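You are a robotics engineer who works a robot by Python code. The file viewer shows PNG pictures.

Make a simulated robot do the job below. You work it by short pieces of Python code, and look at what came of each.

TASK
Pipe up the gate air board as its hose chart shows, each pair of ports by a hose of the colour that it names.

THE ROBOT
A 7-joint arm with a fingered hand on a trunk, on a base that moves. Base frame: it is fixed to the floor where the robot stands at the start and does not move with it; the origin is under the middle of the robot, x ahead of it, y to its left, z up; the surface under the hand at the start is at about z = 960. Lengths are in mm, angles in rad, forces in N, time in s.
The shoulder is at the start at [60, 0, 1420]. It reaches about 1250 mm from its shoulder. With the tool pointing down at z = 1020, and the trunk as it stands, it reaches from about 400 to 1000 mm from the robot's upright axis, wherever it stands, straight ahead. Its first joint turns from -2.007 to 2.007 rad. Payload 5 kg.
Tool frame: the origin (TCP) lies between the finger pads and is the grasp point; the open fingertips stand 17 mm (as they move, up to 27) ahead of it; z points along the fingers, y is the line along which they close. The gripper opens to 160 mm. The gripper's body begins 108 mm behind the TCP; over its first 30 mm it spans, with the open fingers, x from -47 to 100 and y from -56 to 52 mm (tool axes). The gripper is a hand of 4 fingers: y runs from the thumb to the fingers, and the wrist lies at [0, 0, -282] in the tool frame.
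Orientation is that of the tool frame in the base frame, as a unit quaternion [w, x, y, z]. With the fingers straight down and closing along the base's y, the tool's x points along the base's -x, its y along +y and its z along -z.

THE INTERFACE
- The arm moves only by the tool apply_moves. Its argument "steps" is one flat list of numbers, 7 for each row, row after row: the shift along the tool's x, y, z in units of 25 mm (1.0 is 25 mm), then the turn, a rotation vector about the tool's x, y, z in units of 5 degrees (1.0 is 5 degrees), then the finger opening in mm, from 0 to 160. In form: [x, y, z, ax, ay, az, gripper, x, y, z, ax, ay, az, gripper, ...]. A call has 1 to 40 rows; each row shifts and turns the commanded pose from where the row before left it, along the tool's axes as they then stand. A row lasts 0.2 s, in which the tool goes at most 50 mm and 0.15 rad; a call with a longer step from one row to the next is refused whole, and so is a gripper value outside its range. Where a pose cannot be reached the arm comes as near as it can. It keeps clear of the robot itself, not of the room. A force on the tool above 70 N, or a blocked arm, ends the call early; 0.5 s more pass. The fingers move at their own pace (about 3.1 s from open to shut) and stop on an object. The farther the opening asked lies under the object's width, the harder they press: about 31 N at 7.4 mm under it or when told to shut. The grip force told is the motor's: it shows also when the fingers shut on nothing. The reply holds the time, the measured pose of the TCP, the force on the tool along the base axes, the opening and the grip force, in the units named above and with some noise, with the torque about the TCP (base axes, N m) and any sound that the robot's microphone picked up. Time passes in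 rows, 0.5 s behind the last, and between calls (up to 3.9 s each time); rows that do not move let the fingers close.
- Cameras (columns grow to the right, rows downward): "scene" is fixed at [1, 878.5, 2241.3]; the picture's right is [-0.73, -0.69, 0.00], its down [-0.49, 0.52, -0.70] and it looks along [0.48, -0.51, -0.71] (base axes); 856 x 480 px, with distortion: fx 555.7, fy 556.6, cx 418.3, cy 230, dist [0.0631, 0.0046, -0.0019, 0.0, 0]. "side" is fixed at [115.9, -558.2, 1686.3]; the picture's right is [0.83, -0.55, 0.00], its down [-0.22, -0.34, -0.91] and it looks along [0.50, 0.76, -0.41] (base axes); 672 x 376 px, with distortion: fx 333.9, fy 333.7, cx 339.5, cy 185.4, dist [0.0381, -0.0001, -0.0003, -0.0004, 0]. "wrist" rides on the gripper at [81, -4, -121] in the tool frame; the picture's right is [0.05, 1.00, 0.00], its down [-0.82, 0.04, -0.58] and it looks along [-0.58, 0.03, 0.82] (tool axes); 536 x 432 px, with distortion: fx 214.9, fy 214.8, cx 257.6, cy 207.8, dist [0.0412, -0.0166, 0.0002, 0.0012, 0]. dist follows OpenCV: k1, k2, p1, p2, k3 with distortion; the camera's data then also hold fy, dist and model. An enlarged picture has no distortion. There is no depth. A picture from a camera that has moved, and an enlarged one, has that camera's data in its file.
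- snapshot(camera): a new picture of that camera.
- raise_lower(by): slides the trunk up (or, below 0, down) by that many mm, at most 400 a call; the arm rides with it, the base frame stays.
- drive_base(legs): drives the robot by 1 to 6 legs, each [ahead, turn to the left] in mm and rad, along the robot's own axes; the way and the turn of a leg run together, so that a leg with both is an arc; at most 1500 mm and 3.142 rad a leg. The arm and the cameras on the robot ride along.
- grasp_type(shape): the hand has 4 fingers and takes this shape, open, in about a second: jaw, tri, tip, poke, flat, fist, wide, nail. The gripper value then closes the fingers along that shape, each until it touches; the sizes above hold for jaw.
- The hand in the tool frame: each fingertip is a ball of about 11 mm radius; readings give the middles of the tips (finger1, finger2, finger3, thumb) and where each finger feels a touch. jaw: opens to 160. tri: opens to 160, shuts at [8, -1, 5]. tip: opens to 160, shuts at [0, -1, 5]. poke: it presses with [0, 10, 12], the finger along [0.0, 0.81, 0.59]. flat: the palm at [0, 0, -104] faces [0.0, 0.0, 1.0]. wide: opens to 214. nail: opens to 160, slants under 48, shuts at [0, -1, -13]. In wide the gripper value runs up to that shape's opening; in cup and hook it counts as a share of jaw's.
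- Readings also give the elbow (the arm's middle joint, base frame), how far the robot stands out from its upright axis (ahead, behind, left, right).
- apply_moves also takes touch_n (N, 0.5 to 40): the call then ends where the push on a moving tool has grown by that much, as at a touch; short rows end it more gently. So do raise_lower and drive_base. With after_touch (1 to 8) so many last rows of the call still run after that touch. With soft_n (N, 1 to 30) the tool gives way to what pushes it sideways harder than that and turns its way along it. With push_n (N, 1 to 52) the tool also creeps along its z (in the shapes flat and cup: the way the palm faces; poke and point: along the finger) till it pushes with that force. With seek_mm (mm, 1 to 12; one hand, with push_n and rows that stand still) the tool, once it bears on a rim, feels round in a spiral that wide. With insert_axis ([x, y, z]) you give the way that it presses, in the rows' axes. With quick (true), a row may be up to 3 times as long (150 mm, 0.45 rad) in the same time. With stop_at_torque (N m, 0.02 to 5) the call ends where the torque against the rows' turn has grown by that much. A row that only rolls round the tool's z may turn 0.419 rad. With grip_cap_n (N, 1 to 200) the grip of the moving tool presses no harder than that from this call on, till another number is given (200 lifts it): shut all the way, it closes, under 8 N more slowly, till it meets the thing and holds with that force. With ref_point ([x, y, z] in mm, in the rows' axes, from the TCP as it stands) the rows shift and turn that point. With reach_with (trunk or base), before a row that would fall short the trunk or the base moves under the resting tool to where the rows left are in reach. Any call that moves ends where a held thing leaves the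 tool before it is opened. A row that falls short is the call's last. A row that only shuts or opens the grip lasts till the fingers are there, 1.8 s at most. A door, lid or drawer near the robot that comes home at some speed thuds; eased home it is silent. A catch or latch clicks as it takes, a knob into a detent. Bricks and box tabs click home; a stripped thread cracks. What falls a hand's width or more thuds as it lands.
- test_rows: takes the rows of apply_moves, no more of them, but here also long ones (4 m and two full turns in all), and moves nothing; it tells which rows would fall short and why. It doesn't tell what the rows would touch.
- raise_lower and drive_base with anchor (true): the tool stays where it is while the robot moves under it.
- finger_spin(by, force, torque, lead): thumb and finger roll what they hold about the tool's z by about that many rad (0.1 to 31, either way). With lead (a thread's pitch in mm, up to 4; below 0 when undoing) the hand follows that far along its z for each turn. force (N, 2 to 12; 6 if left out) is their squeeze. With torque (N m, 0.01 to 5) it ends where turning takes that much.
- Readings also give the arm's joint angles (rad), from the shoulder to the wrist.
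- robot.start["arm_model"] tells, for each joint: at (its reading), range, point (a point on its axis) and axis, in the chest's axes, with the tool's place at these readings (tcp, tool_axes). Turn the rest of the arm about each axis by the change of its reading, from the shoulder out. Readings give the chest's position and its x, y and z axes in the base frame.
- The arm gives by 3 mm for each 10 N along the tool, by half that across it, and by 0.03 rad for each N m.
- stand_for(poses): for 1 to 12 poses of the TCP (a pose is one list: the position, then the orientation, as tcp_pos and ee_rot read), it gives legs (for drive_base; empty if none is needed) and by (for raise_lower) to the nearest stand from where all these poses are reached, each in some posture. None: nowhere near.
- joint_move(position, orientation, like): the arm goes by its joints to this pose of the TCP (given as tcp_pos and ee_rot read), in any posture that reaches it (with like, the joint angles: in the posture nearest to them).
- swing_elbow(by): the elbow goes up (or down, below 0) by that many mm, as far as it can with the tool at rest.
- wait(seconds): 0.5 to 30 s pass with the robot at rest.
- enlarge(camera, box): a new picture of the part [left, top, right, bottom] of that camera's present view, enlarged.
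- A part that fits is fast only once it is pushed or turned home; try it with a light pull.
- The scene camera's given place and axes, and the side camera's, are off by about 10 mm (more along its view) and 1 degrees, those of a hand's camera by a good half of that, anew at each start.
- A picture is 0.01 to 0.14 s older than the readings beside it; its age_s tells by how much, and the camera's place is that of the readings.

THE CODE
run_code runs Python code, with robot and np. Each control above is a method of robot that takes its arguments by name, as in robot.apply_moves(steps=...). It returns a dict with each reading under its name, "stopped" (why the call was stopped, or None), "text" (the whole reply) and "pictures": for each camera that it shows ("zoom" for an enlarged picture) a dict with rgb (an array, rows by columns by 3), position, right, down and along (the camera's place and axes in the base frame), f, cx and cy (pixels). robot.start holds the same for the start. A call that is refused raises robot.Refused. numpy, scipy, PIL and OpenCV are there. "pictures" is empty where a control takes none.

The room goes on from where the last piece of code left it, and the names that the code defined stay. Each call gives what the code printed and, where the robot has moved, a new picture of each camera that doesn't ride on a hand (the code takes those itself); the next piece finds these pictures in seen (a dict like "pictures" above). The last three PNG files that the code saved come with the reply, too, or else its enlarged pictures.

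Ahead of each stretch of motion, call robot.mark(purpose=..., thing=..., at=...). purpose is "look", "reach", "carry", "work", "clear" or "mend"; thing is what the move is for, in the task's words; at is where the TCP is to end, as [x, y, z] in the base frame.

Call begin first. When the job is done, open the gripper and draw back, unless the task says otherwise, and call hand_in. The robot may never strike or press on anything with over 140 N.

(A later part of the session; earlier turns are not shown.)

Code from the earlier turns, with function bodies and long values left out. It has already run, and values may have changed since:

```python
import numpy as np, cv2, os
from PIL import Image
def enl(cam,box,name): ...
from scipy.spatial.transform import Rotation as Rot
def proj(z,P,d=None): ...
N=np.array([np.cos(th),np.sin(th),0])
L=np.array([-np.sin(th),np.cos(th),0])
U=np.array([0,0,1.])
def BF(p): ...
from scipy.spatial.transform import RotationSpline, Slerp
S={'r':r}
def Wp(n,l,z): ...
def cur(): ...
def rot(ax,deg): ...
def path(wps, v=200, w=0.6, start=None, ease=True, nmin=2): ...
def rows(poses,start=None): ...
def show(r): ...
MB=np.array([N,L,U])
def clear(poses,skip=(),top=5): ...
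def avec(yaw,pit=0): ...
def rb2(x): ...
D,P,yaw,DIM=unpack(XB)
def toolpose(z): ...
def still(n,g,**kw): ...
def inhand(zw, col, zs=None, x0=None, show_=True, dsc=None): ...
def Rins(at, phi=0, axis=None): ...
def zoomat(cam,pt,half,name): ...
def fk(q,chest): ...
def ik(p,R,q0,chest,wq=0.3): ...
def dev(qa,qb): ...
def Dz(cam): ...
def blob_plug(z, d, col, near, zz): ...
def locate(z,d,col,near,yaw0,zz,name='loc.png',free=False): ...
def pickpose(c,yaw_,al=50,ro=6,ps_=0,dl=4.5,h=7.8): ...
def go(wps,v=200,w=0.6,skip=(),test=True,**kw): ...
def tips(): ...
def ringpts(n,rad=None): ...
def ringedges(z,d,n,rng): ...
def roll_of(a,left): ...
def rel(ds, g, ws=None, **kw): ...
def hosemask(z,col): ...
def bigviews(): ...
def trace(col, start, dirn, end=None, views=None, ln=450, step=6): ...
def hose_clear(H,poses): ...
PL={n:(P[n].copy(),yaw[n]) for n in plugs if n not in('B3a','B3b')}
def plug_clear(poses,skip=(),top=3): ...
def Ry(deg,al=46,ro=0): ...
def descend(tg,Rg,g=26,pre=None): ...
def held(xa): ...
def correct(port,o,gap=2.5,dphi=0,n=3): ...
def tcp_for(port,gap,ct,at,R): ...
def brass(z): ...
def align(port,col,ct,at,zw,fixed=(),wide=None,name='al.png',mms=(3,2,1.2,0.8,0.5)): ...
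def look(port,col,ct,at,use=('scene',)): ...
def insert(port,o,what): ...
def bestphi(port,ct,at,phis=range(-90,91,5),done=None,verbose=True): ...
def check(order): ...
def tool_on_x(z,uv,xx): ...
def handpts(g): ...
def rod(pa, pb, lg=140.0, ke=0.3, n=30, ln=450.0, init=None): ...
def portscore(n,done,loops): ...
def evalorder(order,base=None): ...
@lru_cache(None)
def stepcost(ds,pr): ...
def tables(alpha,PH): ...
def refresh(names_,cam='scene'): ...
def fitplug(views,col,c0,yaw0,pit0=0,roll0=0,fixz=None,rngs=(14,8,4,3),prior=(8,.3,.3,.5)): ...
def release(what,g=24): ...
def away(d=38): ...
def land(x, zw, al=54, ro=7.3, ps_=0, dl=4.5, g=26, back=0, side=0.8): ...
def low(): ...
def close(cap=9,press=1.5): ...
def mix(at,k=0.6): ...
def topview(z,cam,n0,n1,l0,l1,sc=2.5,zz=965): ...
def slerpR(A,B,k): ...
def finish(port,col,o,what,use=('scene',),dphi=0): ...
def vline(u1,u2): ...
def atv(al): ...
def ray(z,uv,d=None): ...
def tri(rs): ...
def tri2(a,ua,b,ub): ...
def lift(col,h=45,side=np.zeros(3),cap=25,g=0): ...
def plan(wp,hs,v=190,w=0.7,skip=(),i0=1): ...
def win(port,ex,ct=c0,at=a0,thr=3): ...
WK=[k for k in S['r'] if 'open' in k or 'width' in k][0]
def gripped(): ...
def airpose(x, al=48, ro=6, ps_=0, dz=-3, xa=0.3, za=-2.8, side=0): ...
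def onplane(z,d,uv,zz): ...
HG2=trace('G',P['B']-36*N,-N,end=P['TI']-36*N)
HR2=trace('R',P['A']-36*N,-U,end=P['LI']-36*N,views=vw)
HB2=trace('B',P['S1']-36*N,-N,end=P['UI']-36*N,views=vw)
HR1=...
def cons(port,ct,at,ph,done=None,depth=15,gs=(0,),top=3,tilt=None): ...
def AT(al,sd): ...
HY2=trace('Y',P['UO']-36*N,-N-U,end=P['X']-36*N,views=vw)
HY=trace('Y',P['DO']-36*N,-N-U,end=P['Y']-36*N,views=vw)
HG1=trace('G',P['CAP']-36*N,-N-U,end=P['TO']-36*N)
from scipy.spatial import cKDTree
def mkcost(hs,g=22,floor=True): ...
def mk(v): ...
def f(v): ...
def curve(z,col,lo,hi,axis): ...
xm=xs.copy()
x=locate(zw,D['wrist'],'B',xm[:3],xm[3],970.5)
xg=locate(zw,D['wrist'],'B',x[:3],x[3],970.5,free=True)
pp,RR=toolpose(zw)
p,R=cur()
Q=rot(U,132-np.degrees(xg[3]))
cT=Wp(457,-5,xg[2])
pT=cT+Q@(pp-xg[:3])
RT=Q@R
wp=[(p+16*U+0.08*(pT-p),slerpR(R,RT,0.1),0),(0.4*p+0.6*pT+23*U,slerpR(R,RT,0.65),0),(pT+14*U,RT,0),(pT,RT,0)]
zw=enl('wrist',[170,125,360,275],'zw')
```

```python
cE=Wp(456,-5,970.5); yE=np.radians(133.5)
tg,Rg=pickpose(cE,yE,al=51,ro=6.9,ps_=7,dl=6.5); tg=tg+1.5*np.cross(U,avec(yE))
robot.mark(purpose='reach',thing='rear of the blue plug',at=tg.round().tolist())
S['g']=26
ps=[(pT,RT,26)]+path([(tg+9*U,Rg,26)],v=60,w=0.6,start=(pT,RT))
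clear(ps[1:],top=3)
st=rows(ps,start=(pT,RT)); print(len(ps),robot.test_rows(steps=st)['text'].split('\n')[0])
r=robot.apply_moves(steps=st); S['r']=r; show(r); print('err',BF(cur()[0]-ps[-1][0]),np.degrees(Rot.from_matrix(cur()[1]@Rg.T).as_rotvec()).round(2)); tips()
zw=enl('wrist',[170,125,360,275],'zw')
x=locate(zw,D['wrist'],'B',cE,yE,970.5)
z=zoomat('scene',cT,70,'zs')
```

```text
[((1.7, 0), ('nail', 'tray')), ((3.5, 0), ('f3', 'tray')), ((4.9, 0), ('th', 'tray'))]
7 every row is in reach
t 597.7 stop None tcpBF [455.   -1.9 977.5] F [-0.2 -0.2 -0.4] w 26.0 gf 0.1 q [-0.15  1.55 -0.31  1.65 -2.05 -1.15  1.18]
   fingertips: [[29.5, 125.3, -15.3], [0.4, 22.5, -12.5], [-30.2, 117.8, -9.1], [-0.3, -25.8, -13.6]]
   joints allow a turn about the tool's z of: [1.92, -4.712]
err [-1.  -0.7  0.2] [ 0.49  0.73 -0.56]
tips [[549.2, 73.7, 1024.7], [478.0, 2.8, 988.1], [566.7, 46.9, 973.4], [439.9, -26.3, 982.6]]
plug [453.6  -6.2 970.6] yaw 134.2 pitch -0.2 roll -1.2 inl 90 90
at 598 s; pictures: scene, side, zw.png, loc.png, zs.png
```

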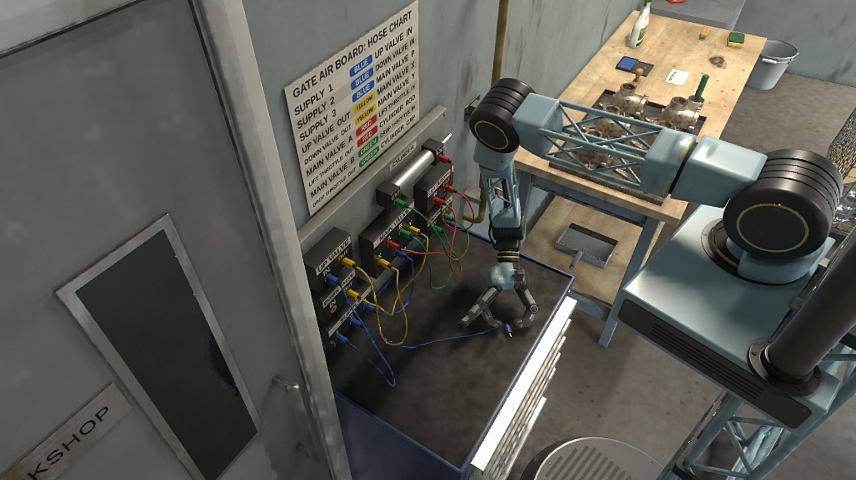

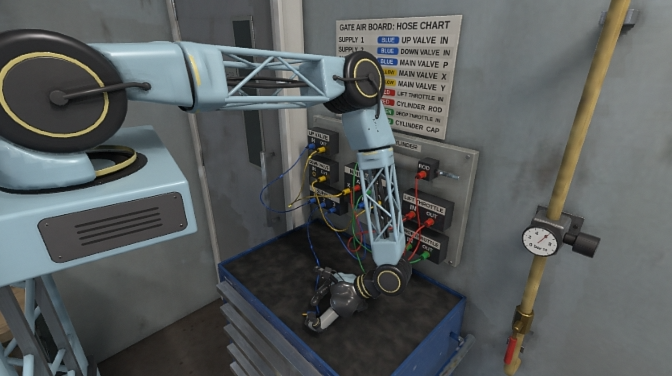

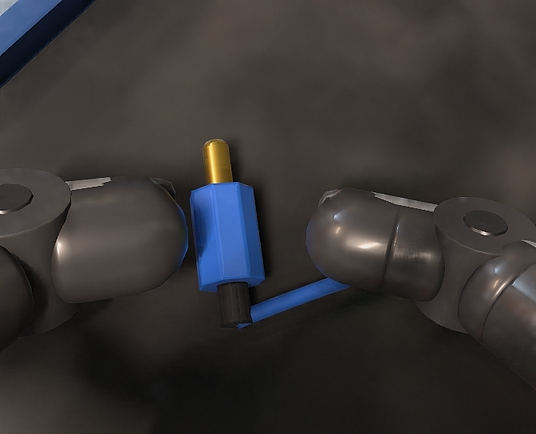

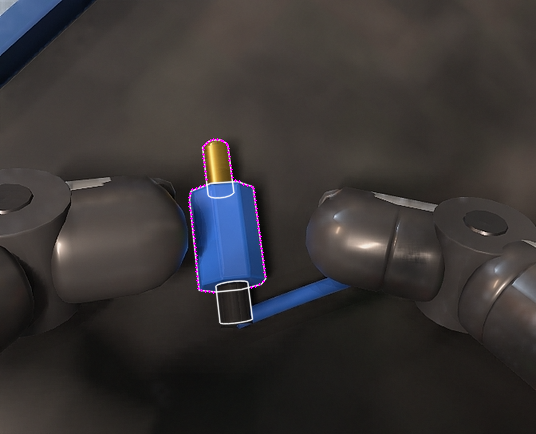

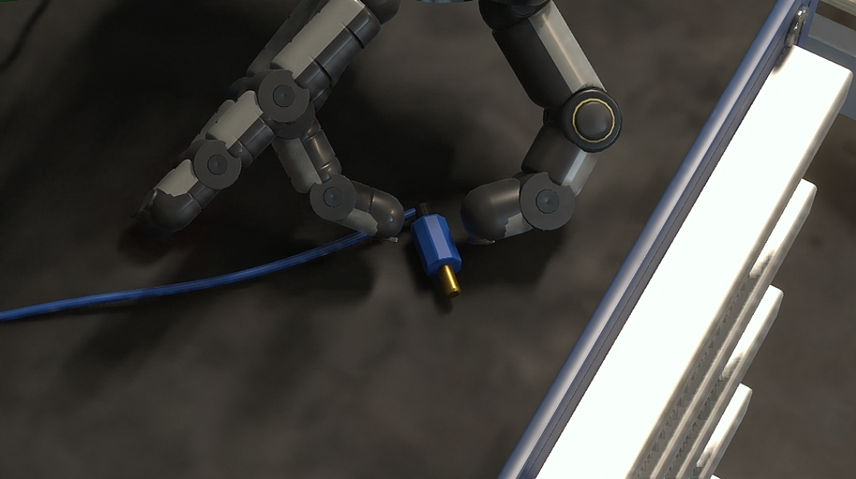

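```python
r=land(x,zw,al=51,ro=7.8,ps_=7,dl=6,side=3.5,g=23)
print(low())
zw2=enl('wrist',[200,150,320,260],'zw')
x2=locate(zw2,D['wrist'],'B',x[:3],x[3],970.5)
pp,RR=toolpose(zw2); print('plug in tool',(RR.T@(x2[:3]-pp)).round(1))
```

```text
shift [-2.  -1.6  0. ] h 9.0 turn 1.7
t 599.9 stop stopped in row 8: the force on the tool changed by as much as was asked; the commanded pose now lies on the row's line, as far along as the tool got tcpBF [452.   -2.4 967.3] F [-0.9 -0.2  1.9] w 23.3 gf 0.0 q [-0.15  1.56 -0.31  1.64 -2.04 -1.14  1.16]
   fingertips: [[29.5, 125.3, -15.3], [-0.1, 22.5, -12.1], [-29.7, 124.5, -14.7], [0.3, -25.3, -13.9]]
   touch: [-, -, -, [-8.7, -24.5, -2.1]]
   joints allow a turn about the tool's z of: [1.92, -4.538]
   stopped in row 8: the force on the tool changed by as much as was asked; the commanded pose now lies on the row's line, as far along as the tool got
tips [[543.5, 75.3, 1016.1], [474.7, 2.9, 977.7], [570.0, 49.2, 970.0], [437.4, -26.7, 972.9]]
975.3103150136529
plug [454.1  -4.6 970.7] yaw 134.2 pitch 0.0 roll -0.6 inl 127 128
plug in tool [ 0.5  0.4 -5.1]
at 600 s; pictures: scene, side, zw.png, loc.png
```

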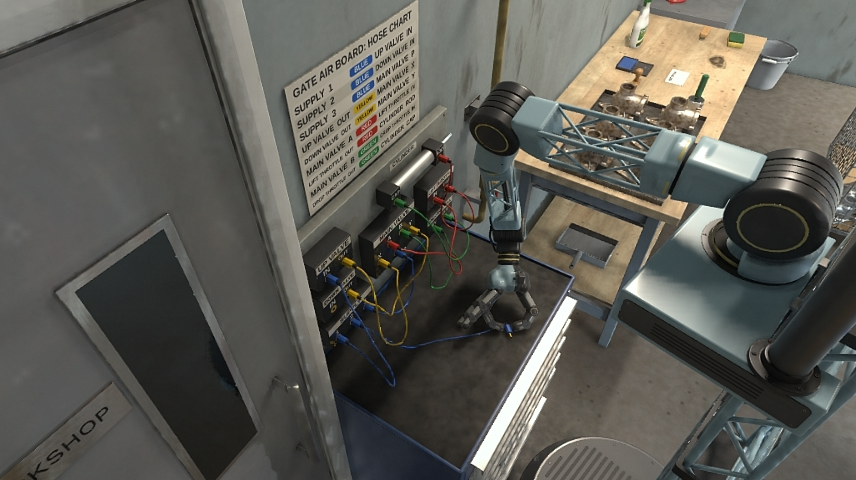

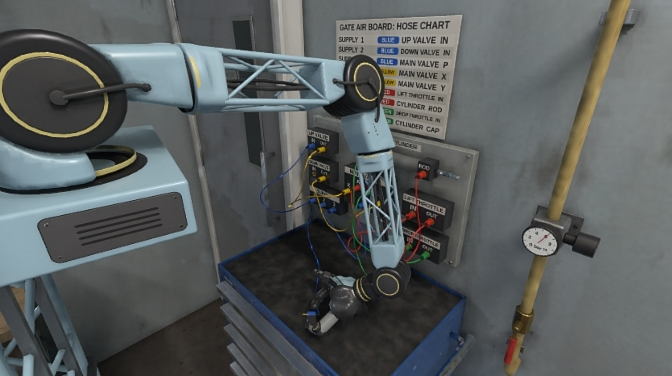

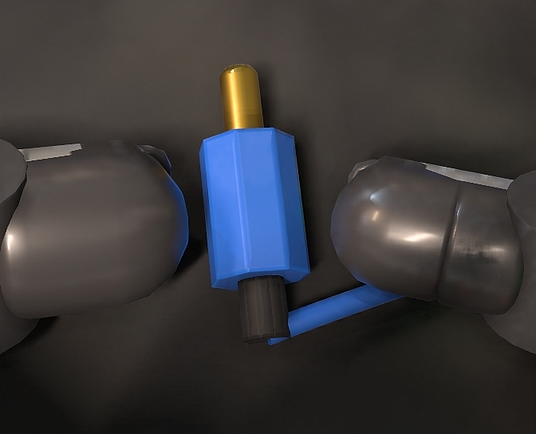

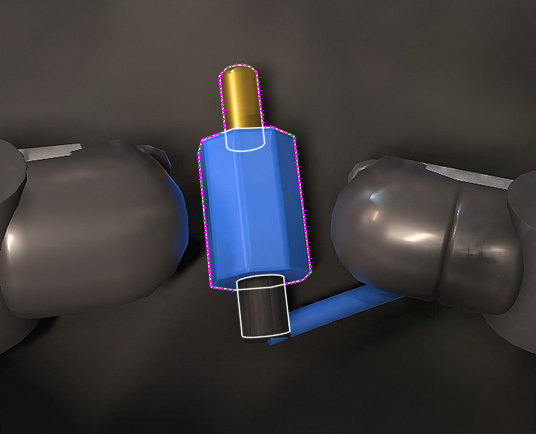

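```python
a_=avec(x2[3])
r=rel([-2.2*a_,-1.0*U,0*U,0*U,0*U],[23,23,0,0,0],grip_cap_n=9); tips(); print(gripped(),S['r'][WK])
zw2=enl('wrist',[200,150,320,260],'zg')
if gripped():
    del PL['B1b']
    robot.mark(purpose='carry',thing='blue plug to DOWN VALVE IN',at=(P['DI']-30*N).round().tolist())
    ct,at=lift('B',70,10*N+45*L)
    print(ct,at,np.degrees(np.arctan2(at[2],at[0])),np.degrees(np.arcsin(at[1])))
    z1=zoomat('scene',Wp(560,140,1030),130,'a')
```

```text
t 602.4 stop None tcpBF [455.8  -3.  965.9] F [ 1.4 -1.1  4.2] w 8.3 gf 9.1 q [-0.14  1.56 -0.31  1.64 -2.04 -1.14  1.14]
   mean force: [1.25, 0.55, 3.83]
   fingertips: [[30.1, 101.7, 1.9], [0.2, 13.7, -11.3], [-30.1, 118.7, -11.9], [-0.4, -18.4, -13.6]]
   touch: [-, [-1.5, 5.7, -7.1], [-36.9, 118.5, -4.8], [-2.5, -8.8, -6.6]]
   joints allow a turn about the tool's z of: [1.92, -4.538]
tips [[521.1, 72.1, 1002.7], [471.0, -2.3, 975.2], [568.4, 46.6, 967.8], [446.8, -23.3, 971.4]]
True 8.3
t 603.8 stop None tcpBF [ 464.6   42.6 1037.4] F [ 0.1  0.2 -1.1] w 5.9 gf 10.9 q [-0.23  1.42 -0.3   1.78 -2.02 -1.14  1.18]
   fingertips: [[29.8, 94.0, 5.3], [0.3, 13.0, -11.7], [-30.2, 95.3, 5.1], [0.4, -18.2, -12.6]]
   touch: [-, [-2.0, 6.9, -5.6], -, [-3.5, -9.0, -4.2]]
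   joints allow a turn about the tool's z of: [1.92, -4.712]
in hand c [ 1.7 -0.5 -2.1] alpha 47.3 side -4.1 sd [0.  0.1 0.2] [0.1 0.3] off [0. 0. 0.] n 108 0
[ 1.68456775 -0.53908818 -2.12167919] [ 0.67612547 -0.07109254  0.733426  ] 47.32788391176643 -4.076741248517801
at 604 s; pictures: scene, side, zg.png, ih.png, a.png
```

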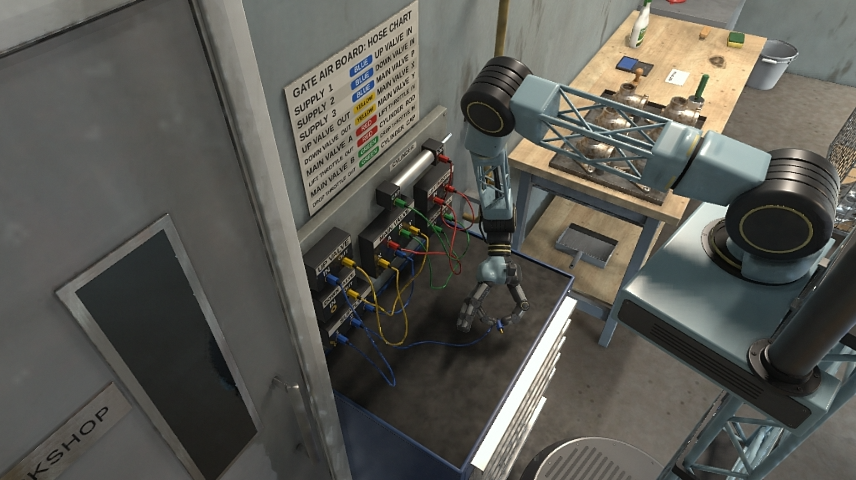

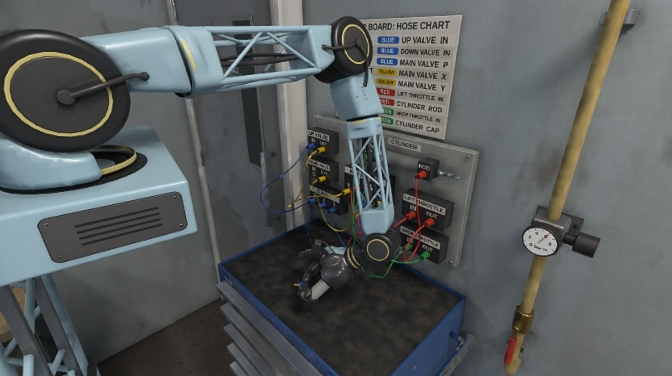

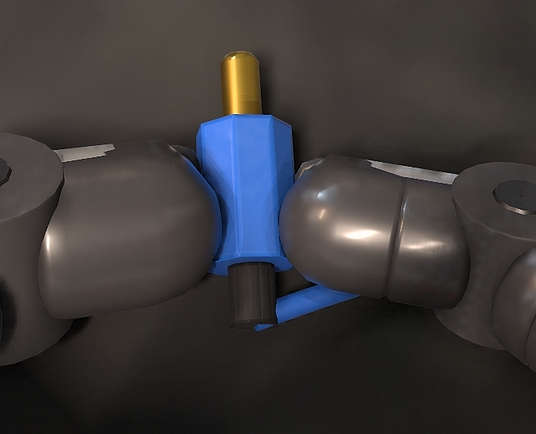

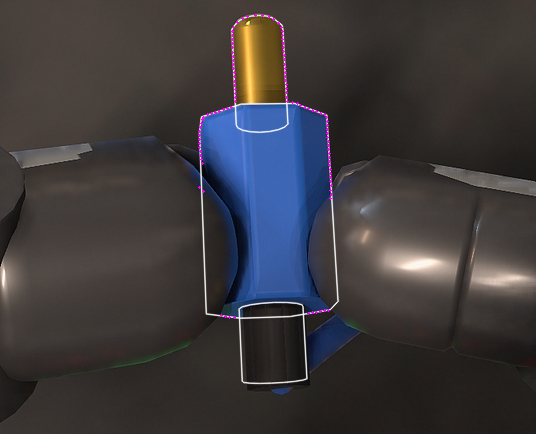

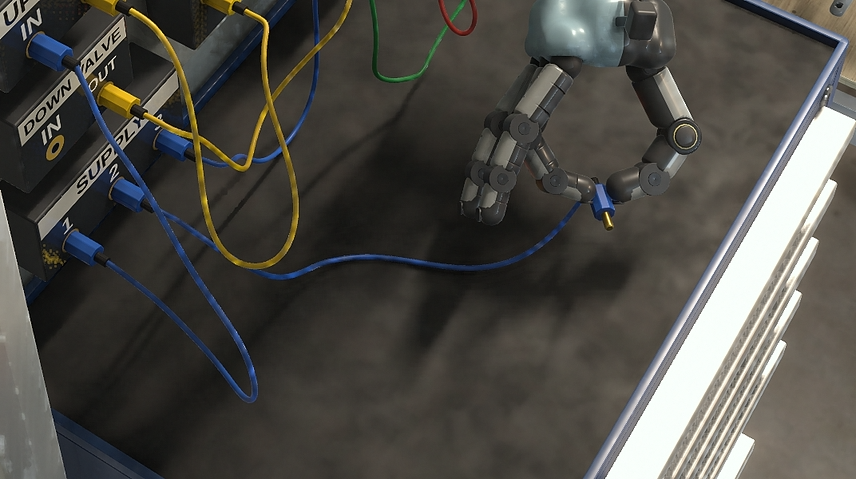

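```python
am=mix(at,0.4); print(np.degrees(np.arctan2(am[2],am[0])),np.degrees(np.arcsin(am[1])))
for ph in (-42,-36,-30,-20,-10,-5,-2,0,2,5,10):
    print(ph,cons('DI',ct,at,ph,gs=(0,),top=4),'|',cons('DI',ct,AT(42,-4),ph,gs=(0,),top=2))
vw=bigviews()
HB2n=trace('B',P['S1']-36*N,-N,P['UI']-36*N,views=vw); os.rename('tr.png','t1.png')
HY2n=trace('Y',P['UO']-36*N,-N-0.5*U,P['X']-36*N,views=vw); os.rename('tr.png','t2.png')
HYn=trace('Y',P['DO']-36*N,-N-0.5*U,P['Y']-36*N,views=vw); os.rename('tr.png','t3.png')
for n,H in (('HB2',HB2n),('HY2',HY2n),('HY',HYn)): print(n,[BF(x).round().astype(int).tolist() for x in H[::8]])
```

```text
44.79388736234243 -2.9085628331199733
-42 [(-6.8, 'f1/SUP'), (3.9, 'f2/DO'), (7.6, 'th/DOWN'), (10.1, 'f3/S2')] | [(-8.6, 'f1/SUP'), (1.3, 'f2/DO')]
-36 [(-0.7, 'f2/DO'), (2.0, 'f1/SUP'), (7.6, 'th/DOWN'), (8.1, 'f1/DOWN')] | [(-3.5, 'f2/DO'), (0.1, 'f1/SUP')]
-30 [(-3.5, 'f2/DO'), (2.3, 'f1/DOWN'), (3.9, 'cam/UO'), (7.6, 'th/DOWN')] | [(-6.0, 'f2/DO'), (1.2, 'cam/UO')]
-20 [(-8.2, 'f2/DO'), (-1.2, 'f1/DOWN'), (7.6, 'th/DOWN'), (12.1, 'cam/UO')] | [(-8.8, 'f2/DO'), (-1.6, 'f1/DOWN')]
-10 [(-3.8, 'f2/DO'), (0.4, 'f1/DOWN'), (7.8, 'th/DOWN'), (12.8, 'th/frame')] | [(-3.1, 'f2/DO'), (0.1, 'f1/DOWN')]
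-5 [(-2.0, 'f2/DO'), (0.1, 'f1/DOWN'), (8.0, 'th/DOWN'), (9.2, 'th/frame')] | [(-1.9, 'f2/DO'), (-0.0, 'f1/DOWN')]
-2 [(-1.0, 'f2/DO'), (-0.5, 'f1/DOWN'), (7.3, 'th/frame'), (8.1, 'th/DOWN')] | [(-0.7, 'f2/DO'), (-0.4, 'f1/DOWN')]
0 [(-1.1, 'f1/DOWN'), (-0.2, 'f2/DO'), (6.1, 'th/frame'), (8.2, 'th/DOWN')] | [(-1.1, 'f1/DOWN'), (0.1, 'f2/DO')]
2 [(-1.9, 'f1/DOWN'), (0.7, 'f2/DO'), (5.1, 'th/frame'), (8.3, 'th/DOWN')] | [(-2.1, 'f1/DOWN'), (1.1, 'f2/DO')]
5 [(-3.3, 'f1/DOWN'), (2.2, 'f2/DO'), (3.6, 'th/frame'), (8.4, 'th/DOWN')] | [(-3.6, 'f1/DOWN'), (2.7, 'f2/DO')]
10 [(-6.2, 'f1/DOWN'), (1.7, 'th/frame'), (5.0, 'f2/DO'), (8.4, 'th/DOWN')] | [(-6.8, 'f1/DOWN'), (1.4, 'th/frame')]
HB2 [[722, 326, 1108], [704, 312, 1067], [688, 297, 1024], [647, 308, 1020], [647, 324, 1062], [665, 333, 1105], [682, 346, 1148], [700, 358, 1191], [705, 352, 1238], [704, 338, 1283]]
HY2 [[722, 268, 1327], [684, 272, 1300], [668, 282, 1256], [663, 283, 1209], [674, 270, 1165], [693, 249, 1127], [720, 219, 1101], [750, 186, 1103], [751, 165, 1144], [741, 149, 1188]]
HY [[722, 268, 1217], [684, 242, 1229], [651, 210, 1243], [629, 176, 1268], [631, 138, 1296], [650, 97, 1303], [669, 66, 1273], [683, 45, 1232], [704, 15, 1201], [739, -12, 1189]]
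at 604 s; pictures: t1.png, t2.png, t3.png
```

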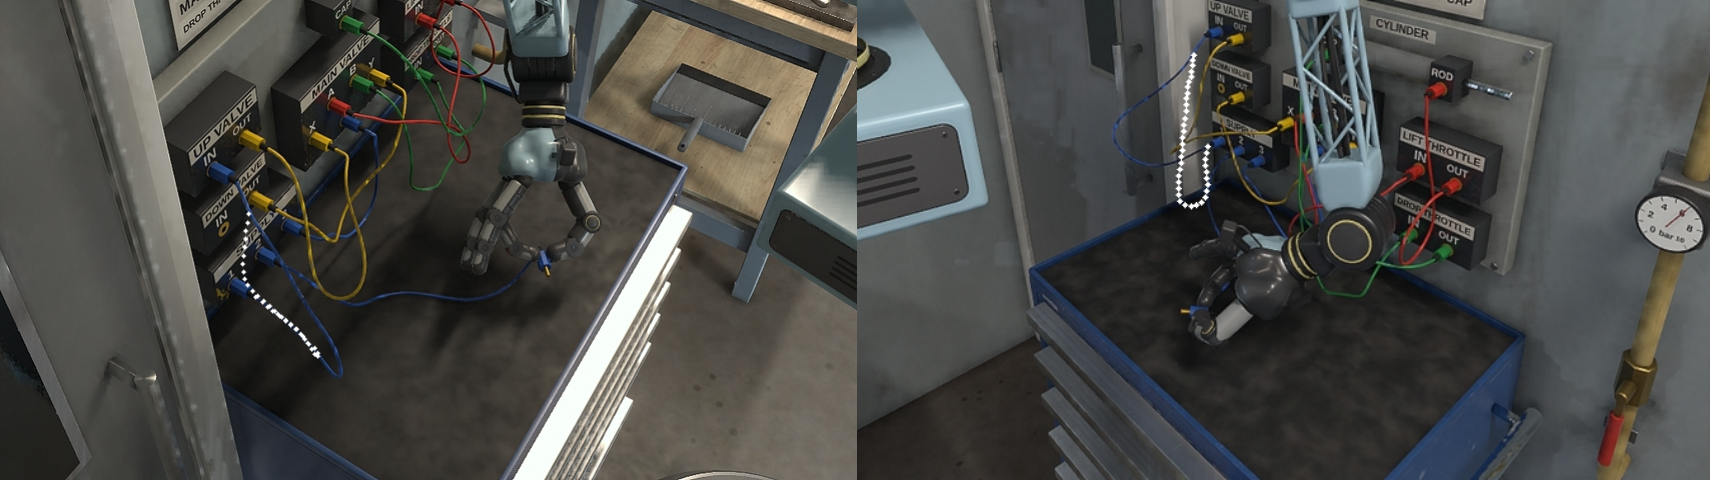

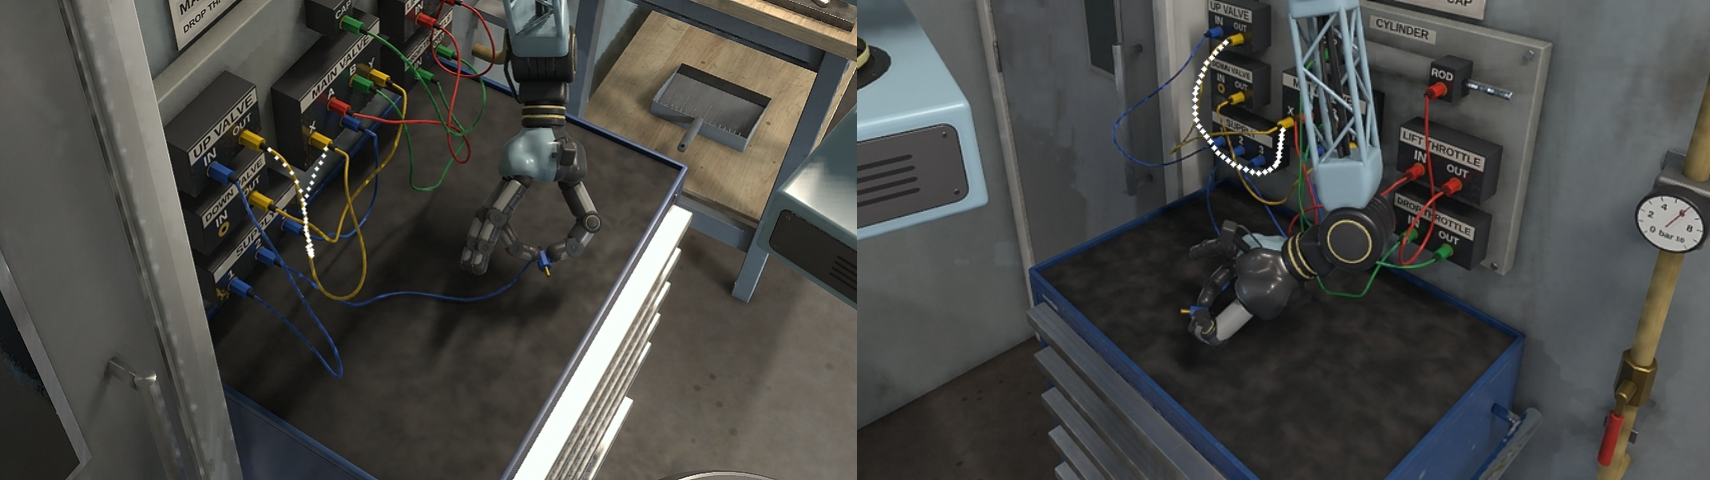

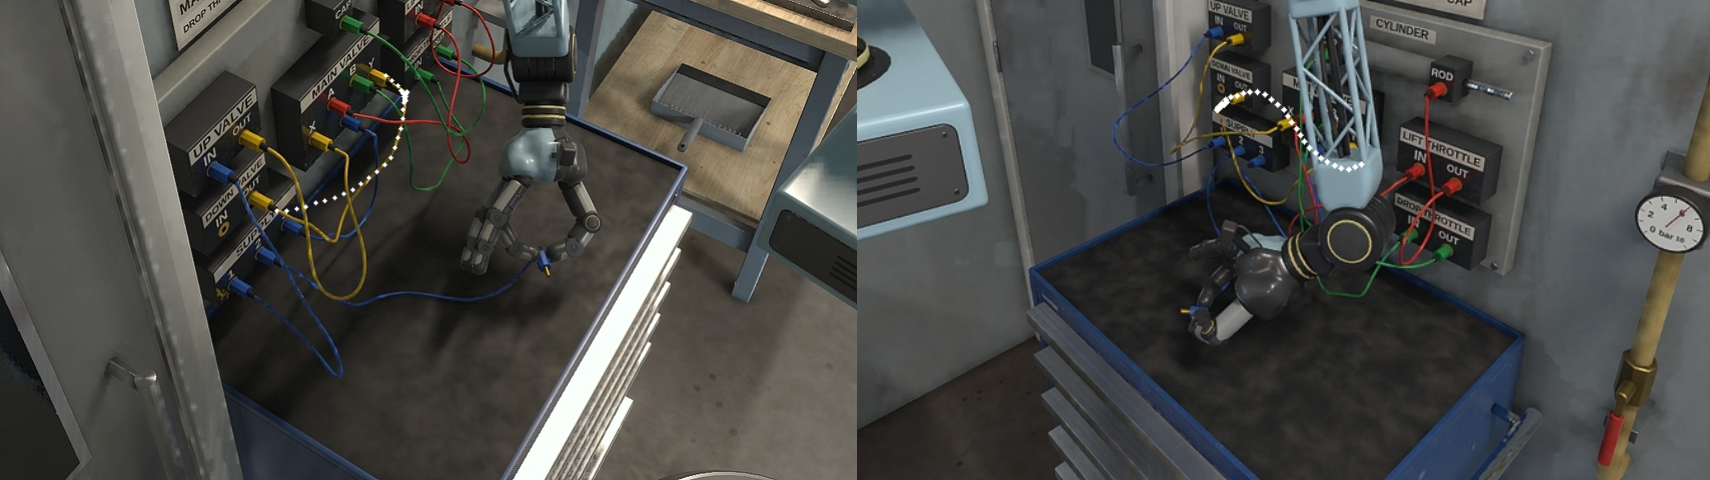

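```python
ims=[]
for z,cam in zip(vw,('scene','side')):
    im=z['rgb'].copy()
    for H in (HB2,HY2,HY):
        for uv in proj(z,H[::2],D[cam]): cv2.circle(im,tuple(uv.round().astype(int)),1,(255,255,255),-1)
    ims.append(cv2.resize(im,(int(im.shape[1]*480/im.shape[0]),480)))
Image.fromarray(np.hstack(ims)).save('t1.png')
for ph in (0,-36):
    Ri=Rins(am,ph); print('phi',ph)
    for gap in (200,160,120,90,60,30,9,-14):
        pre=tcp_for('DI',gap,ct,am,Ri)
        print(gap,BF(pre).round(),'HB2',hose_clear(HB2,[(pre,Ri,0)])[:2],'HY2',hose_clear(HY2,[(pre,Ri,0)])[:2],'HY',hose_clear(HY,[(pre,Ri,0)])[:1])
    for nm,c,rr in handpts(0):
        if nm in('th','f2','f1','f3','cam') and (abs(c[2]+110)<1 or c[2]>-20 or abs(c[2]+52)<5 or nm=='cam'): print('  ',nm,BF(pre+Ri@c).round(),rr)
```

```text
phi 0
200 [ 535.  321. 1212.] HB2 [((36, 0, 39), 'th'), ((53, 0, 41), 'nail')] HY2 [((65, 0, 50), 'f1'), ((87, 0, 46), 'f3')] HY [((123, 0, 10), 'f1')]
160 [ 575.  321. 1212.] HB2 [((7, 0, 43), 'th'), ((37, 0, 46), 'nail')] HY2 [((38, 0, 52), 'f1'), ((50, 0, 48), 'f3')] HY [((87, 0, 10), 'f1')]
120 [ 615.  321. 1212.] HB2 [((-11, 0, 48), 'th'), ((30, 0, 52), 'nail')] HY2 [((16, 0, 50), 'f3'), ((23, 0, 57), 'f1')] HY [((54, 0, 9), 'f1')]
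90 [ 645.  321. 1212.] HB2 [((4, 0, 51), 'th'), ((33, 0, 56), 'nail')] HY2 [((-5, 0, 53), 'f3'), ((23, 0, 22), 'f2')] HY [((37, 0, 8), 'f1')]
60 [ 675.  321. 1212.] HB2 [((19, 0, 55), 'th'), ((40, 0, 47), 'palm')] HY2 [((-7, 0, 56), 'f3'), ((-6, 0, 21), 'f2')] HY [((21, 0, 11), 'f3')]
30 [ 705.  321. 1212.] HB2 [((22, 0, 57), 'th'), ((26, 0, 50), 'palm')] HY2 [((-3, 0, 18), 'f2'), ((5, 0, 11), 'f1')] HY [((6, 0, 11), 'f3')]
9 [ 726.  321. 1212.] HB2 [((19, 0, 53), 'palm'), ((20, 0, 61), 'th')] HY2 [((-9, 0, 8), 'f1'), ((-6, 0, 14), 'f2')] HY [((5, 0, 1), 'f2')]
-14 [ 749.  321. 1212.] HB2 [((8, 0, 72), 'palm'), ((16, 0, 64), 'th')] HY2 [((-8, 0, 12), 'f2'), ((-4, 0, 6), 'f1')] HY [((4, 0, 0), 'f2')]
   f2 [ 741.  309. 1220.] 9.5
   f2 [ 739.  300. 1221.] 9.833333333333334
   f2 [ 737.  291. 1222.] 10.166666666666666
   f2 [ 736.  283. 1224.] 10.5
   f2 [ 736.  283. 1224.] 10.5
   f2 [ 709.  260. 1249.] 12.0
   f2 [ 709.  260. 1249.] 12.0
   f2 [ 670.  283. 1290.] 13.0
   th [ 740.  340. 1222.] 11.0
   th [ 740.  349. 1223.] 11.333333333333334
   th [ 740.  357. 1224.] 11.666666666666666
   th [ 739.  366. 1225.] 12.0
   th [ 739.  366. 1225.] 12.0
   th [ 717.  395. 1248.] 14.0
   th [ 717.  395. 1248.] 14.0
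   th [ 674.  367. 1290.] 15.0
   f1 [ 769.  226. 1230.] 10.0
   f1 [ 764.  226. 1235.] 10.166666666666666
   f1 [ 759.  226. 1240.] 10.333333333333334
   f1 [ 754.  226. 1246.] 10.5
   f1 [ 754.  226. 1246.] 10.5
   f1 [ 727.  244. 1273.] 12.0
   f1 [ 727.  244. 1273.] 12.0
   f1 [ 691.  282. 1312.] 13.0
   f3 [ 726.  228. 1188.] 10.0
   f3 [ 721.  228. 1193.] 10.166666666666666
   f3 [ 716.  228. 1198.] 10.333333333333334
   f3 [ 711.  228. 1203.] 10.5
   f3 [ 711.  228. 1203.] 10.5
   f3 [ 684.  246. 1231.] 12.0
   f3 [ 684.  246. 1231.] 12.0
   f3 [ 648.  284. 1269.] 13.0
   cam [ 724.  326. 1362.] 16.0
   cam [ 707.  327. 1356.] 12.0
   cam [ 690.  328. 1350.] 8.0
phi -36
200 [ 535.  323. 1212.] HB2 [((53, 0, 41), 'th'), ((56, 0, 39), 'nail')] HY2 [((44, 0, 46), 'f1'), ((77, 0, 45), 'f2')] HY [((112, 0, 13), 'f1')]
160 [ 575.  323. 1212.] HB2 [((29, 0, 45), 'th'), ((37, 0, 44), 'nail')] HY2 [((12, 0, 48), 'f1'), ((43, 0, 43), 'f3')] HY [((72, 0, 13), 'f1')]
120 [ 615.  323. 1212.] HB2 [((7, 0, 51), 'th'), ((31, 0, 50), 'nail')] HY2 [((0, 0, 52), 'f1'), ((12, 0, 43), 'f3')] HY [((32, 0, 13), 'f1')]
90 [ 645.  323. 1212.] HB2 [((-10, 0, 55), 'th'), ((32, 0, 56), 'nail')] HY2 [((-10, 0, 56), 'f1'), ((2, 0, 46), 'f3')] HY [((3, 0, 13), 'f1')]
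60 [ 675.  323. 1212.] HB2 [((-4, 0, 59), 'th'), ((41, 0, 58), 'nail')] HY2 [((-11, 0, 49), 'f3'), ((-8, 0, 25), 'f2')] HY [((2, 0, 12), 'f1')]
30 [ 705.  323. 1212.] HB2 [((4, 0, 63), 'th'), ((46, 0, 54), 'palm')] HY2 [((7, 0, 24), 'f2'), ((7, 0, 51), 'f3')] HY [((4, 0, 7), 'f2')]
9 [ 726.  323. 1212.] HB2 [((0, 0, 65), 'th'), ((35, 0, 57), 'palm')] HY2 [((3, 0, 9), 'palm'), ((16, 0, 21), 'f2')] HY [((-12, 0, 5), 'f2')]
-14 [ 749.  323. 1212.] HB2 [((-5, 0, 68), 'th'), ((21, 0, 61), 'palm')] HY2 [((-6, 0, 7), 'palm'), ((9, 0, 21), 'f3')] HY [((-8, 0, 10), 'f3')]
   f2 [ 741.  308. 1212.] 9.5
   f2 [ 739.  300. 1208.] 9.833333333333334
   f2 [ 737.  293. 1203.] 10.166666666666666
   f2 [ 736.  285. 1199.] 10.5
   f2 [ 736.  285. 1199.] 10.5
   f2 [ 709.  252. 1206.] 12.0
   f2 [ 709.  252. 1206.] 12.0
   f2 [ 670.  246. 1253.] 13.0
   th [ 740.  333. 1232.] 11.0
   th [ 740.  339. 1237.] 11.333333333333334
   th [ 740.  345. 1243.] 11.666666666666666
   th [ 739.  352. 1249.] 12.0
   th [ 739.  352. 1249.] 12.0
   th [ 717.  361. 1285.] 14.0
   th [ 717.  361. 1285.] 14.0
   th [ 674.  314. 1303.] 15.0
   f1 [ 769.  235. 1171.] 10.0
   f1 [ 764.  232. 1175.] 10.166666666666666
   f1 [ 759.  229. 1179.] 10.333333333333334
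   f1 [ 754.  226. 1183.] 10.5
   f1 [ 754.  226. 1183.] 10.5
   f1 [ 727.  225. 1216.] 12.0
   f1 [ 727.  225. 1216.] 12.0
   f1 [ 691.  233. 1270.] 13.0
   f3 [ 726.  262. 1138.] 10.0
   f3 [ 721.  259. 1142.] 10.166666666666666
   f3 [ 716.  256. 1146.] 10.333333333333334
   f3 [ 711.  253. 1150.] 10.5
   f3 [ 711.  253. 1150.] 10.5
   f3 [ 684.  251. 1184.] 12.0
   f3 [ 684.  251. 1184.] 12.0
   f3 [ 648.  259. 1237.] 13.0
   cam [ 724.  239. 1337.] 16.0
   cam [ 707.  243. 1333.] 12.0
   cam [ 690.  247. 1328.] 8.0
at 604 s; pictures: t1.png
```

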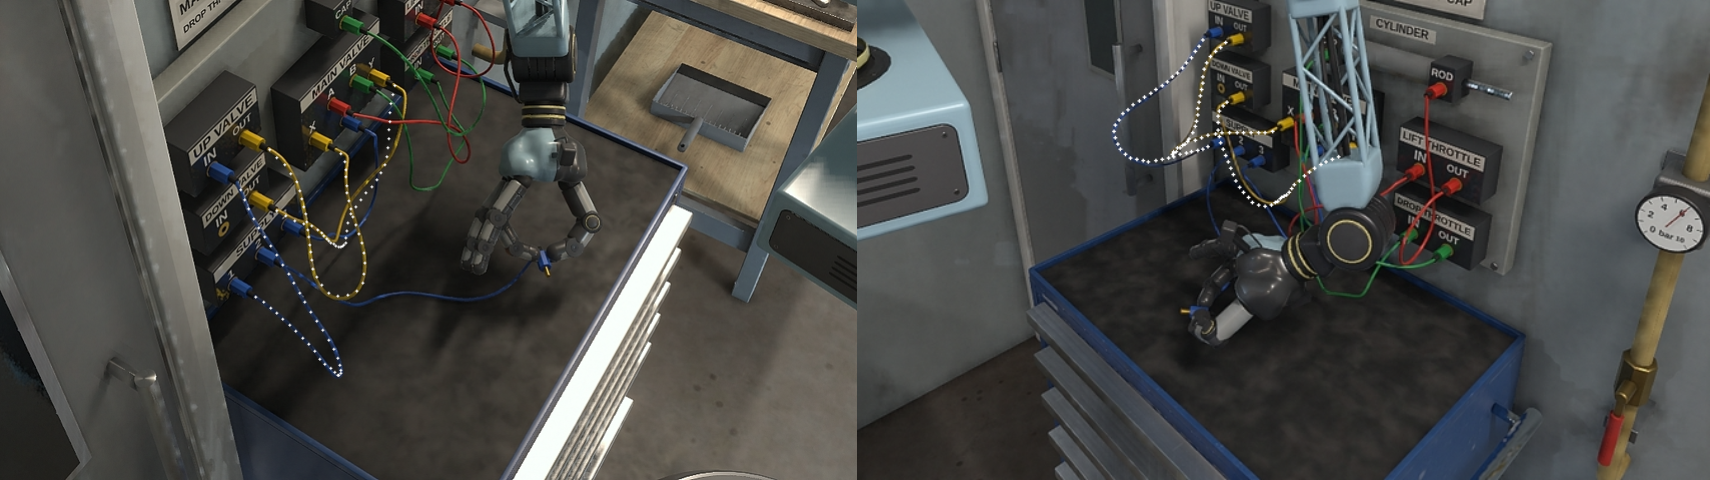

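```python
def handsph(g,ct=None,at=None,dense=True):
    HP=handpts(g); C=[h[1] for h in HP]; rr=[h[2] for h in HP]; nm=[h[0] for h in HP]
    n=len(C)
    for i in range(n-1):
        if nm[i]==nm[i+1] and nm[i] in('th','f2','f1','f3','cam') and np.linalg.norm(C[i]-C[i+1])>9:
            C.append(0.5*(C[i]+C[i+1])); rr.append(0.5*(rr[i]+rr[i+1])); nm.append(nm[i])
    for x_ in(-35,-17,0,17,35):
        for y_ in(-42,-21,0,21,42):
            for z_ in(-119,-137,-155): C.append(np.array([x_,y_,z_],float)); rr.append(15); nm.append('palm')
    if ct is not None:
        for s_,r_ in ((-18,4.5),(-8,8.5),(0,8.5),(8,8.5),(17,3.5),(23,3.5)): C.append(ct+s_*at); rr.append(r_); nm.append('plug')
    return np.array(C),np.array(rr,float),np.array(nm)
def simhose(H0,poses,ct=None,at=None,X=None,it=6,k=0.004):
    X=H0.copy() if X is None else X.copy(); l0=np.linalg.norm(np.diff(H0,axis=0),axis=1); log=[]; prev=poses[0]; stretch=0
    for ip,ps_ in enumerate(poses[1:]):
        C,rr,nm=handsph(ps_[2],ct,at)
        n=int(np.ceil((np.linalg.norm(ps_[0]-prev[0])+120*Rot.from_matrix(ps_[1]@prev[1].T).magnitude())/2.0))+1; touch=set()
        sl=Slerp([0,1],Rot.from_matrix(np.array([prev[1],ps_[1]])))
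        for s_ in np.linspace(0,1,n+1)[1:]:
            Q=prev[0]*(1-s_)+ps_[0]*s_+C@sl(s_).as_matrix().T
            if cKDTree(Q).query(X)[0].min()>70 and np.abs(X-H0).max()<0.5: continue
            for _ in range(it):
                Dd=X-H0; Dd[1:-1]+=0.35*(0.5*(Dd[:-2]+Dd[2:])-Dd[1:-1]); Dd*=1-k*0.25; X=H0+Dd
                for rep in range(2):
                    for o in (0,1):
                        i=np.arange(o,len(l0),2); e=X[i+1]-X[i]; le=np.linalg.norm(e,axis=1); c=(0.5*(le-l0[i])/le)[:,None]*e; X[i]+=c; X[i+1]-=c
                    X[0]=H0[0]; X[-1]=H0[-1]
                e=X[:,None]-Q[None]; dist=np.linalg.norm(e,axis=2); pen=rr[None]+2.5-dist; j=pen.argmax(1); i=np.arange(len(X)); m=pen[i,j]>0; m[0]=m[-1]=False
                X[m]+=(e[i,j]/dist[i,j][:,None]*pen[i,j][:,None])[m]; touch|=set(nm[j[m]])
                nn=X@N; X-=np.clip(nn-755,0,None)[:,None]*N
        prev=ps_; log.append((ip,round(float(np.linalg.norm(X-H0,axis=1).max())),''.join(t+' ' for t in sorted(touch))))
    return X,log
def drawsim(Xs,pose,ct,at,name):
    C,rr,nm=handsph(pose[2],ct,at); Q=(pose[0]+C@pose[1].T)@MB.T; ims=[]
    for (a,sa,a0),(b,sb,b0) in (((1,-1,450),(2,-1,1420)),((0,1,480),(2,-1,1420)),((1,-1,450),(0,-1,800))):
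        im=np.full((700,640,3),255,np.uint8); f=lambda q:(int(2*sa*(q[a]-a0)),int(2*sb*(q[b]-b0)))
        for q,r_,n_ in zip(Q,rr,nm): cv2.circle(im,f(q),int(2*r_),{'plug':(0,0,255),'th':(200,120,120),'f2':(120,200,120)}.get(n_,(190,190,190)),1)
        for n_ in ('DI','DO','UI','UO','S1','S2','X'): cv2.circle(im,f(MB@P[n_]),8,(0,0,0),1)
        for X,col in Xs: cv2.polylines(im,[np.array([f(q) for q in X@MB.T])],False,col,3)
        ims.append(im)
    Image.fromarray(np.hstack(ims)).save(name)
R0=Rins(am,0); pre=tcp_for('DI',9,ct,am,R0); fin=tcp_for('DI',-14,ct,am,R0)
def Rw(yaw_,ph,pit=0): return rot(U,yaw_)@rot(L,pit)@Rins(am,ph)
Cs,rs_,nms=handsph(0,ct,am)
trs=[(cKDTree(HB2),1.0,6),(cKDTree(HY2),1.0,4),(cKDTree(HY),0.5,3)]
def pen(p_,R_):
    Q=p_+Cs@R_.T; return [float((t.query(Q)[0]-rs_-2.3).min()) for t,_,_ in trs]
rng=np.random.default_rng(1)
def mkwp(v):
    return [(Wp(560,v[0],v[1]),Rw(v[2],v[3]),0),(Wp(620,v[4],v[5]),Rw(v[6],v[7]),0),(Wp(672,v[8],v[9]),Rw(v[10],v[11]),0)]
def cst(v):
    w=mkwp(v); c=0
    for A,B in zip(w[:-1],w[1:]):
        for s_ in (0,.2,.4,.6,.8,1):
            d=pen(A[0]*(1-s_)+B[0]*s_,slerpR(A[1],B[1],s_)); c+=sum(w_*max(m_-x_,0)**2 for x_,(_,w_,m_) in zip(d,trs))
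    V=np.array(list(v)+[321,1212,0,0]).reshape(4,4); c+=0.02*(np.diff(V,axis=0)**2).sum()
    return c
best=[]
for tr_ in range(3):
    v=np.array([280,1240,20,-10,290,1245,15,-10,300,1240,10,-10.])+rng.normal(0,8,12)*(tr_>0); c=cst(v)
    for i in range(900):
        v2=v+rng.normal(0,1,12)*rng.choice([1,3,7])*(rng.random(12)<0.4); c2=cst(v2)
        if c2<c: v,c=v2,c2
    best.append((c,v)); print(round(c),v.round().reshape(3,4).tolist(),[np.round(pen(w[0],w[1])).tolist() for w in mkwp(v)])
```

```text
111 [[299.0, 1242.0, 17.0, 0.0], [300.0, 1244.0, 17.0, 0.0], [284.0, 1244.0, 14.0, -1.0]] [[55.0, 59.0, 97.0], [21.0, 21.0, 65.0], [6.0, -3.0, 38.0]]
126 [[291.0, 1243.0, 12.0, -23.0], [293.0, 1243.0, 14.0, -21.0], [294.0, 1240.0, -5.0, -31.0]] [[69.0, 39.0, 88.0], [35.0, 12.0, 48.0], [3.0, -3.0, 24.0]]
111 [[294.0, 1236.0, 21.0, -20.0], [297.0, 1237.0, 20.0, -19.0], [286.0, 1229.0, 14.0, -19.0]] [[62.0, 26.0, 72.0], [32.0, 7.0, 37.0], [9.0, -4.0, 24.0]]
at 604 s; pictures: none, as the robot has not moved
```

```python
def trial(wp,name):
    ps=path(wp,v=120,w=0.6,start=(Wp(520,270,1235),Rw(25,0)))
    ps=[(Wp(520,270,1235),Rw(25,0),0)]+[(a,b,0) for a,b,_ in ps]+[(fin,R0,0)]
    Xs=[]
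    for n,H,col in (('HB2',HB2,(0,80,255)),('HY2',HY2,(220,170,0)),('HY',HY,(255,120,0))):
        X,log=simhose(H,ps,ct,am); Xs.append((X,col)); print(n,[l for l in log if l[1]>1])
    drawsim(Xs,ps[-1],ct,am,name); return ps,Xs
wpA=[(Wp(610,292,1243),Rw(17,0),0),(Wp(665,291,1244),Rw(14,0),0),(Wp(695,312,1228),Rw(5,0),0),(pre,R0,0)]
psA,XA=trial(wpA,'sA.png')
wpB=[(Wp(610,296,1240),Rw(15,-18),0),(Wp(668,298,1238),Rw(8,-20),0),(Wp(695,316,1226),Rw(2,-6),0),(pre,R0,0)]
psB,XB=trial(wpB,'sB.png')
```

```text
HB2 [(7, 6, 'th '), (8, 31, 'th '), (9, 54, 'th '), (10, 69, 'th '), (11, 76, 'th '), (12, 90, 'th ')]
HY2 [(7, 6, 'f2 '), (8, 21, 'f2 '), (9, 37, 'f2 '), (10, 51, 'f2 '), (11, 58, 'f2 '), (12, 79, 'f1 f2 ')]
HY []
HB2 [(8, 18, 'th '), (9, 35, 'th '), (10, 55, 'th '), (11, 69, 'th '), (12, 76, 'th '), (13, 90, 'th ')]
HY2 [(7, 5, 'f2 f3 '), (8, 14, 'f2 f3 '), (9, 23, 'f2 f3 '), (10, 37, 'f2 f3 '), (11, 51, 'f2 f3 '), (12, 57, 'f2 f3 '), (13, 80, 'f1 f2 f3 ')]
HY []
at 604 s; pictures: sA.png, sB.png
```

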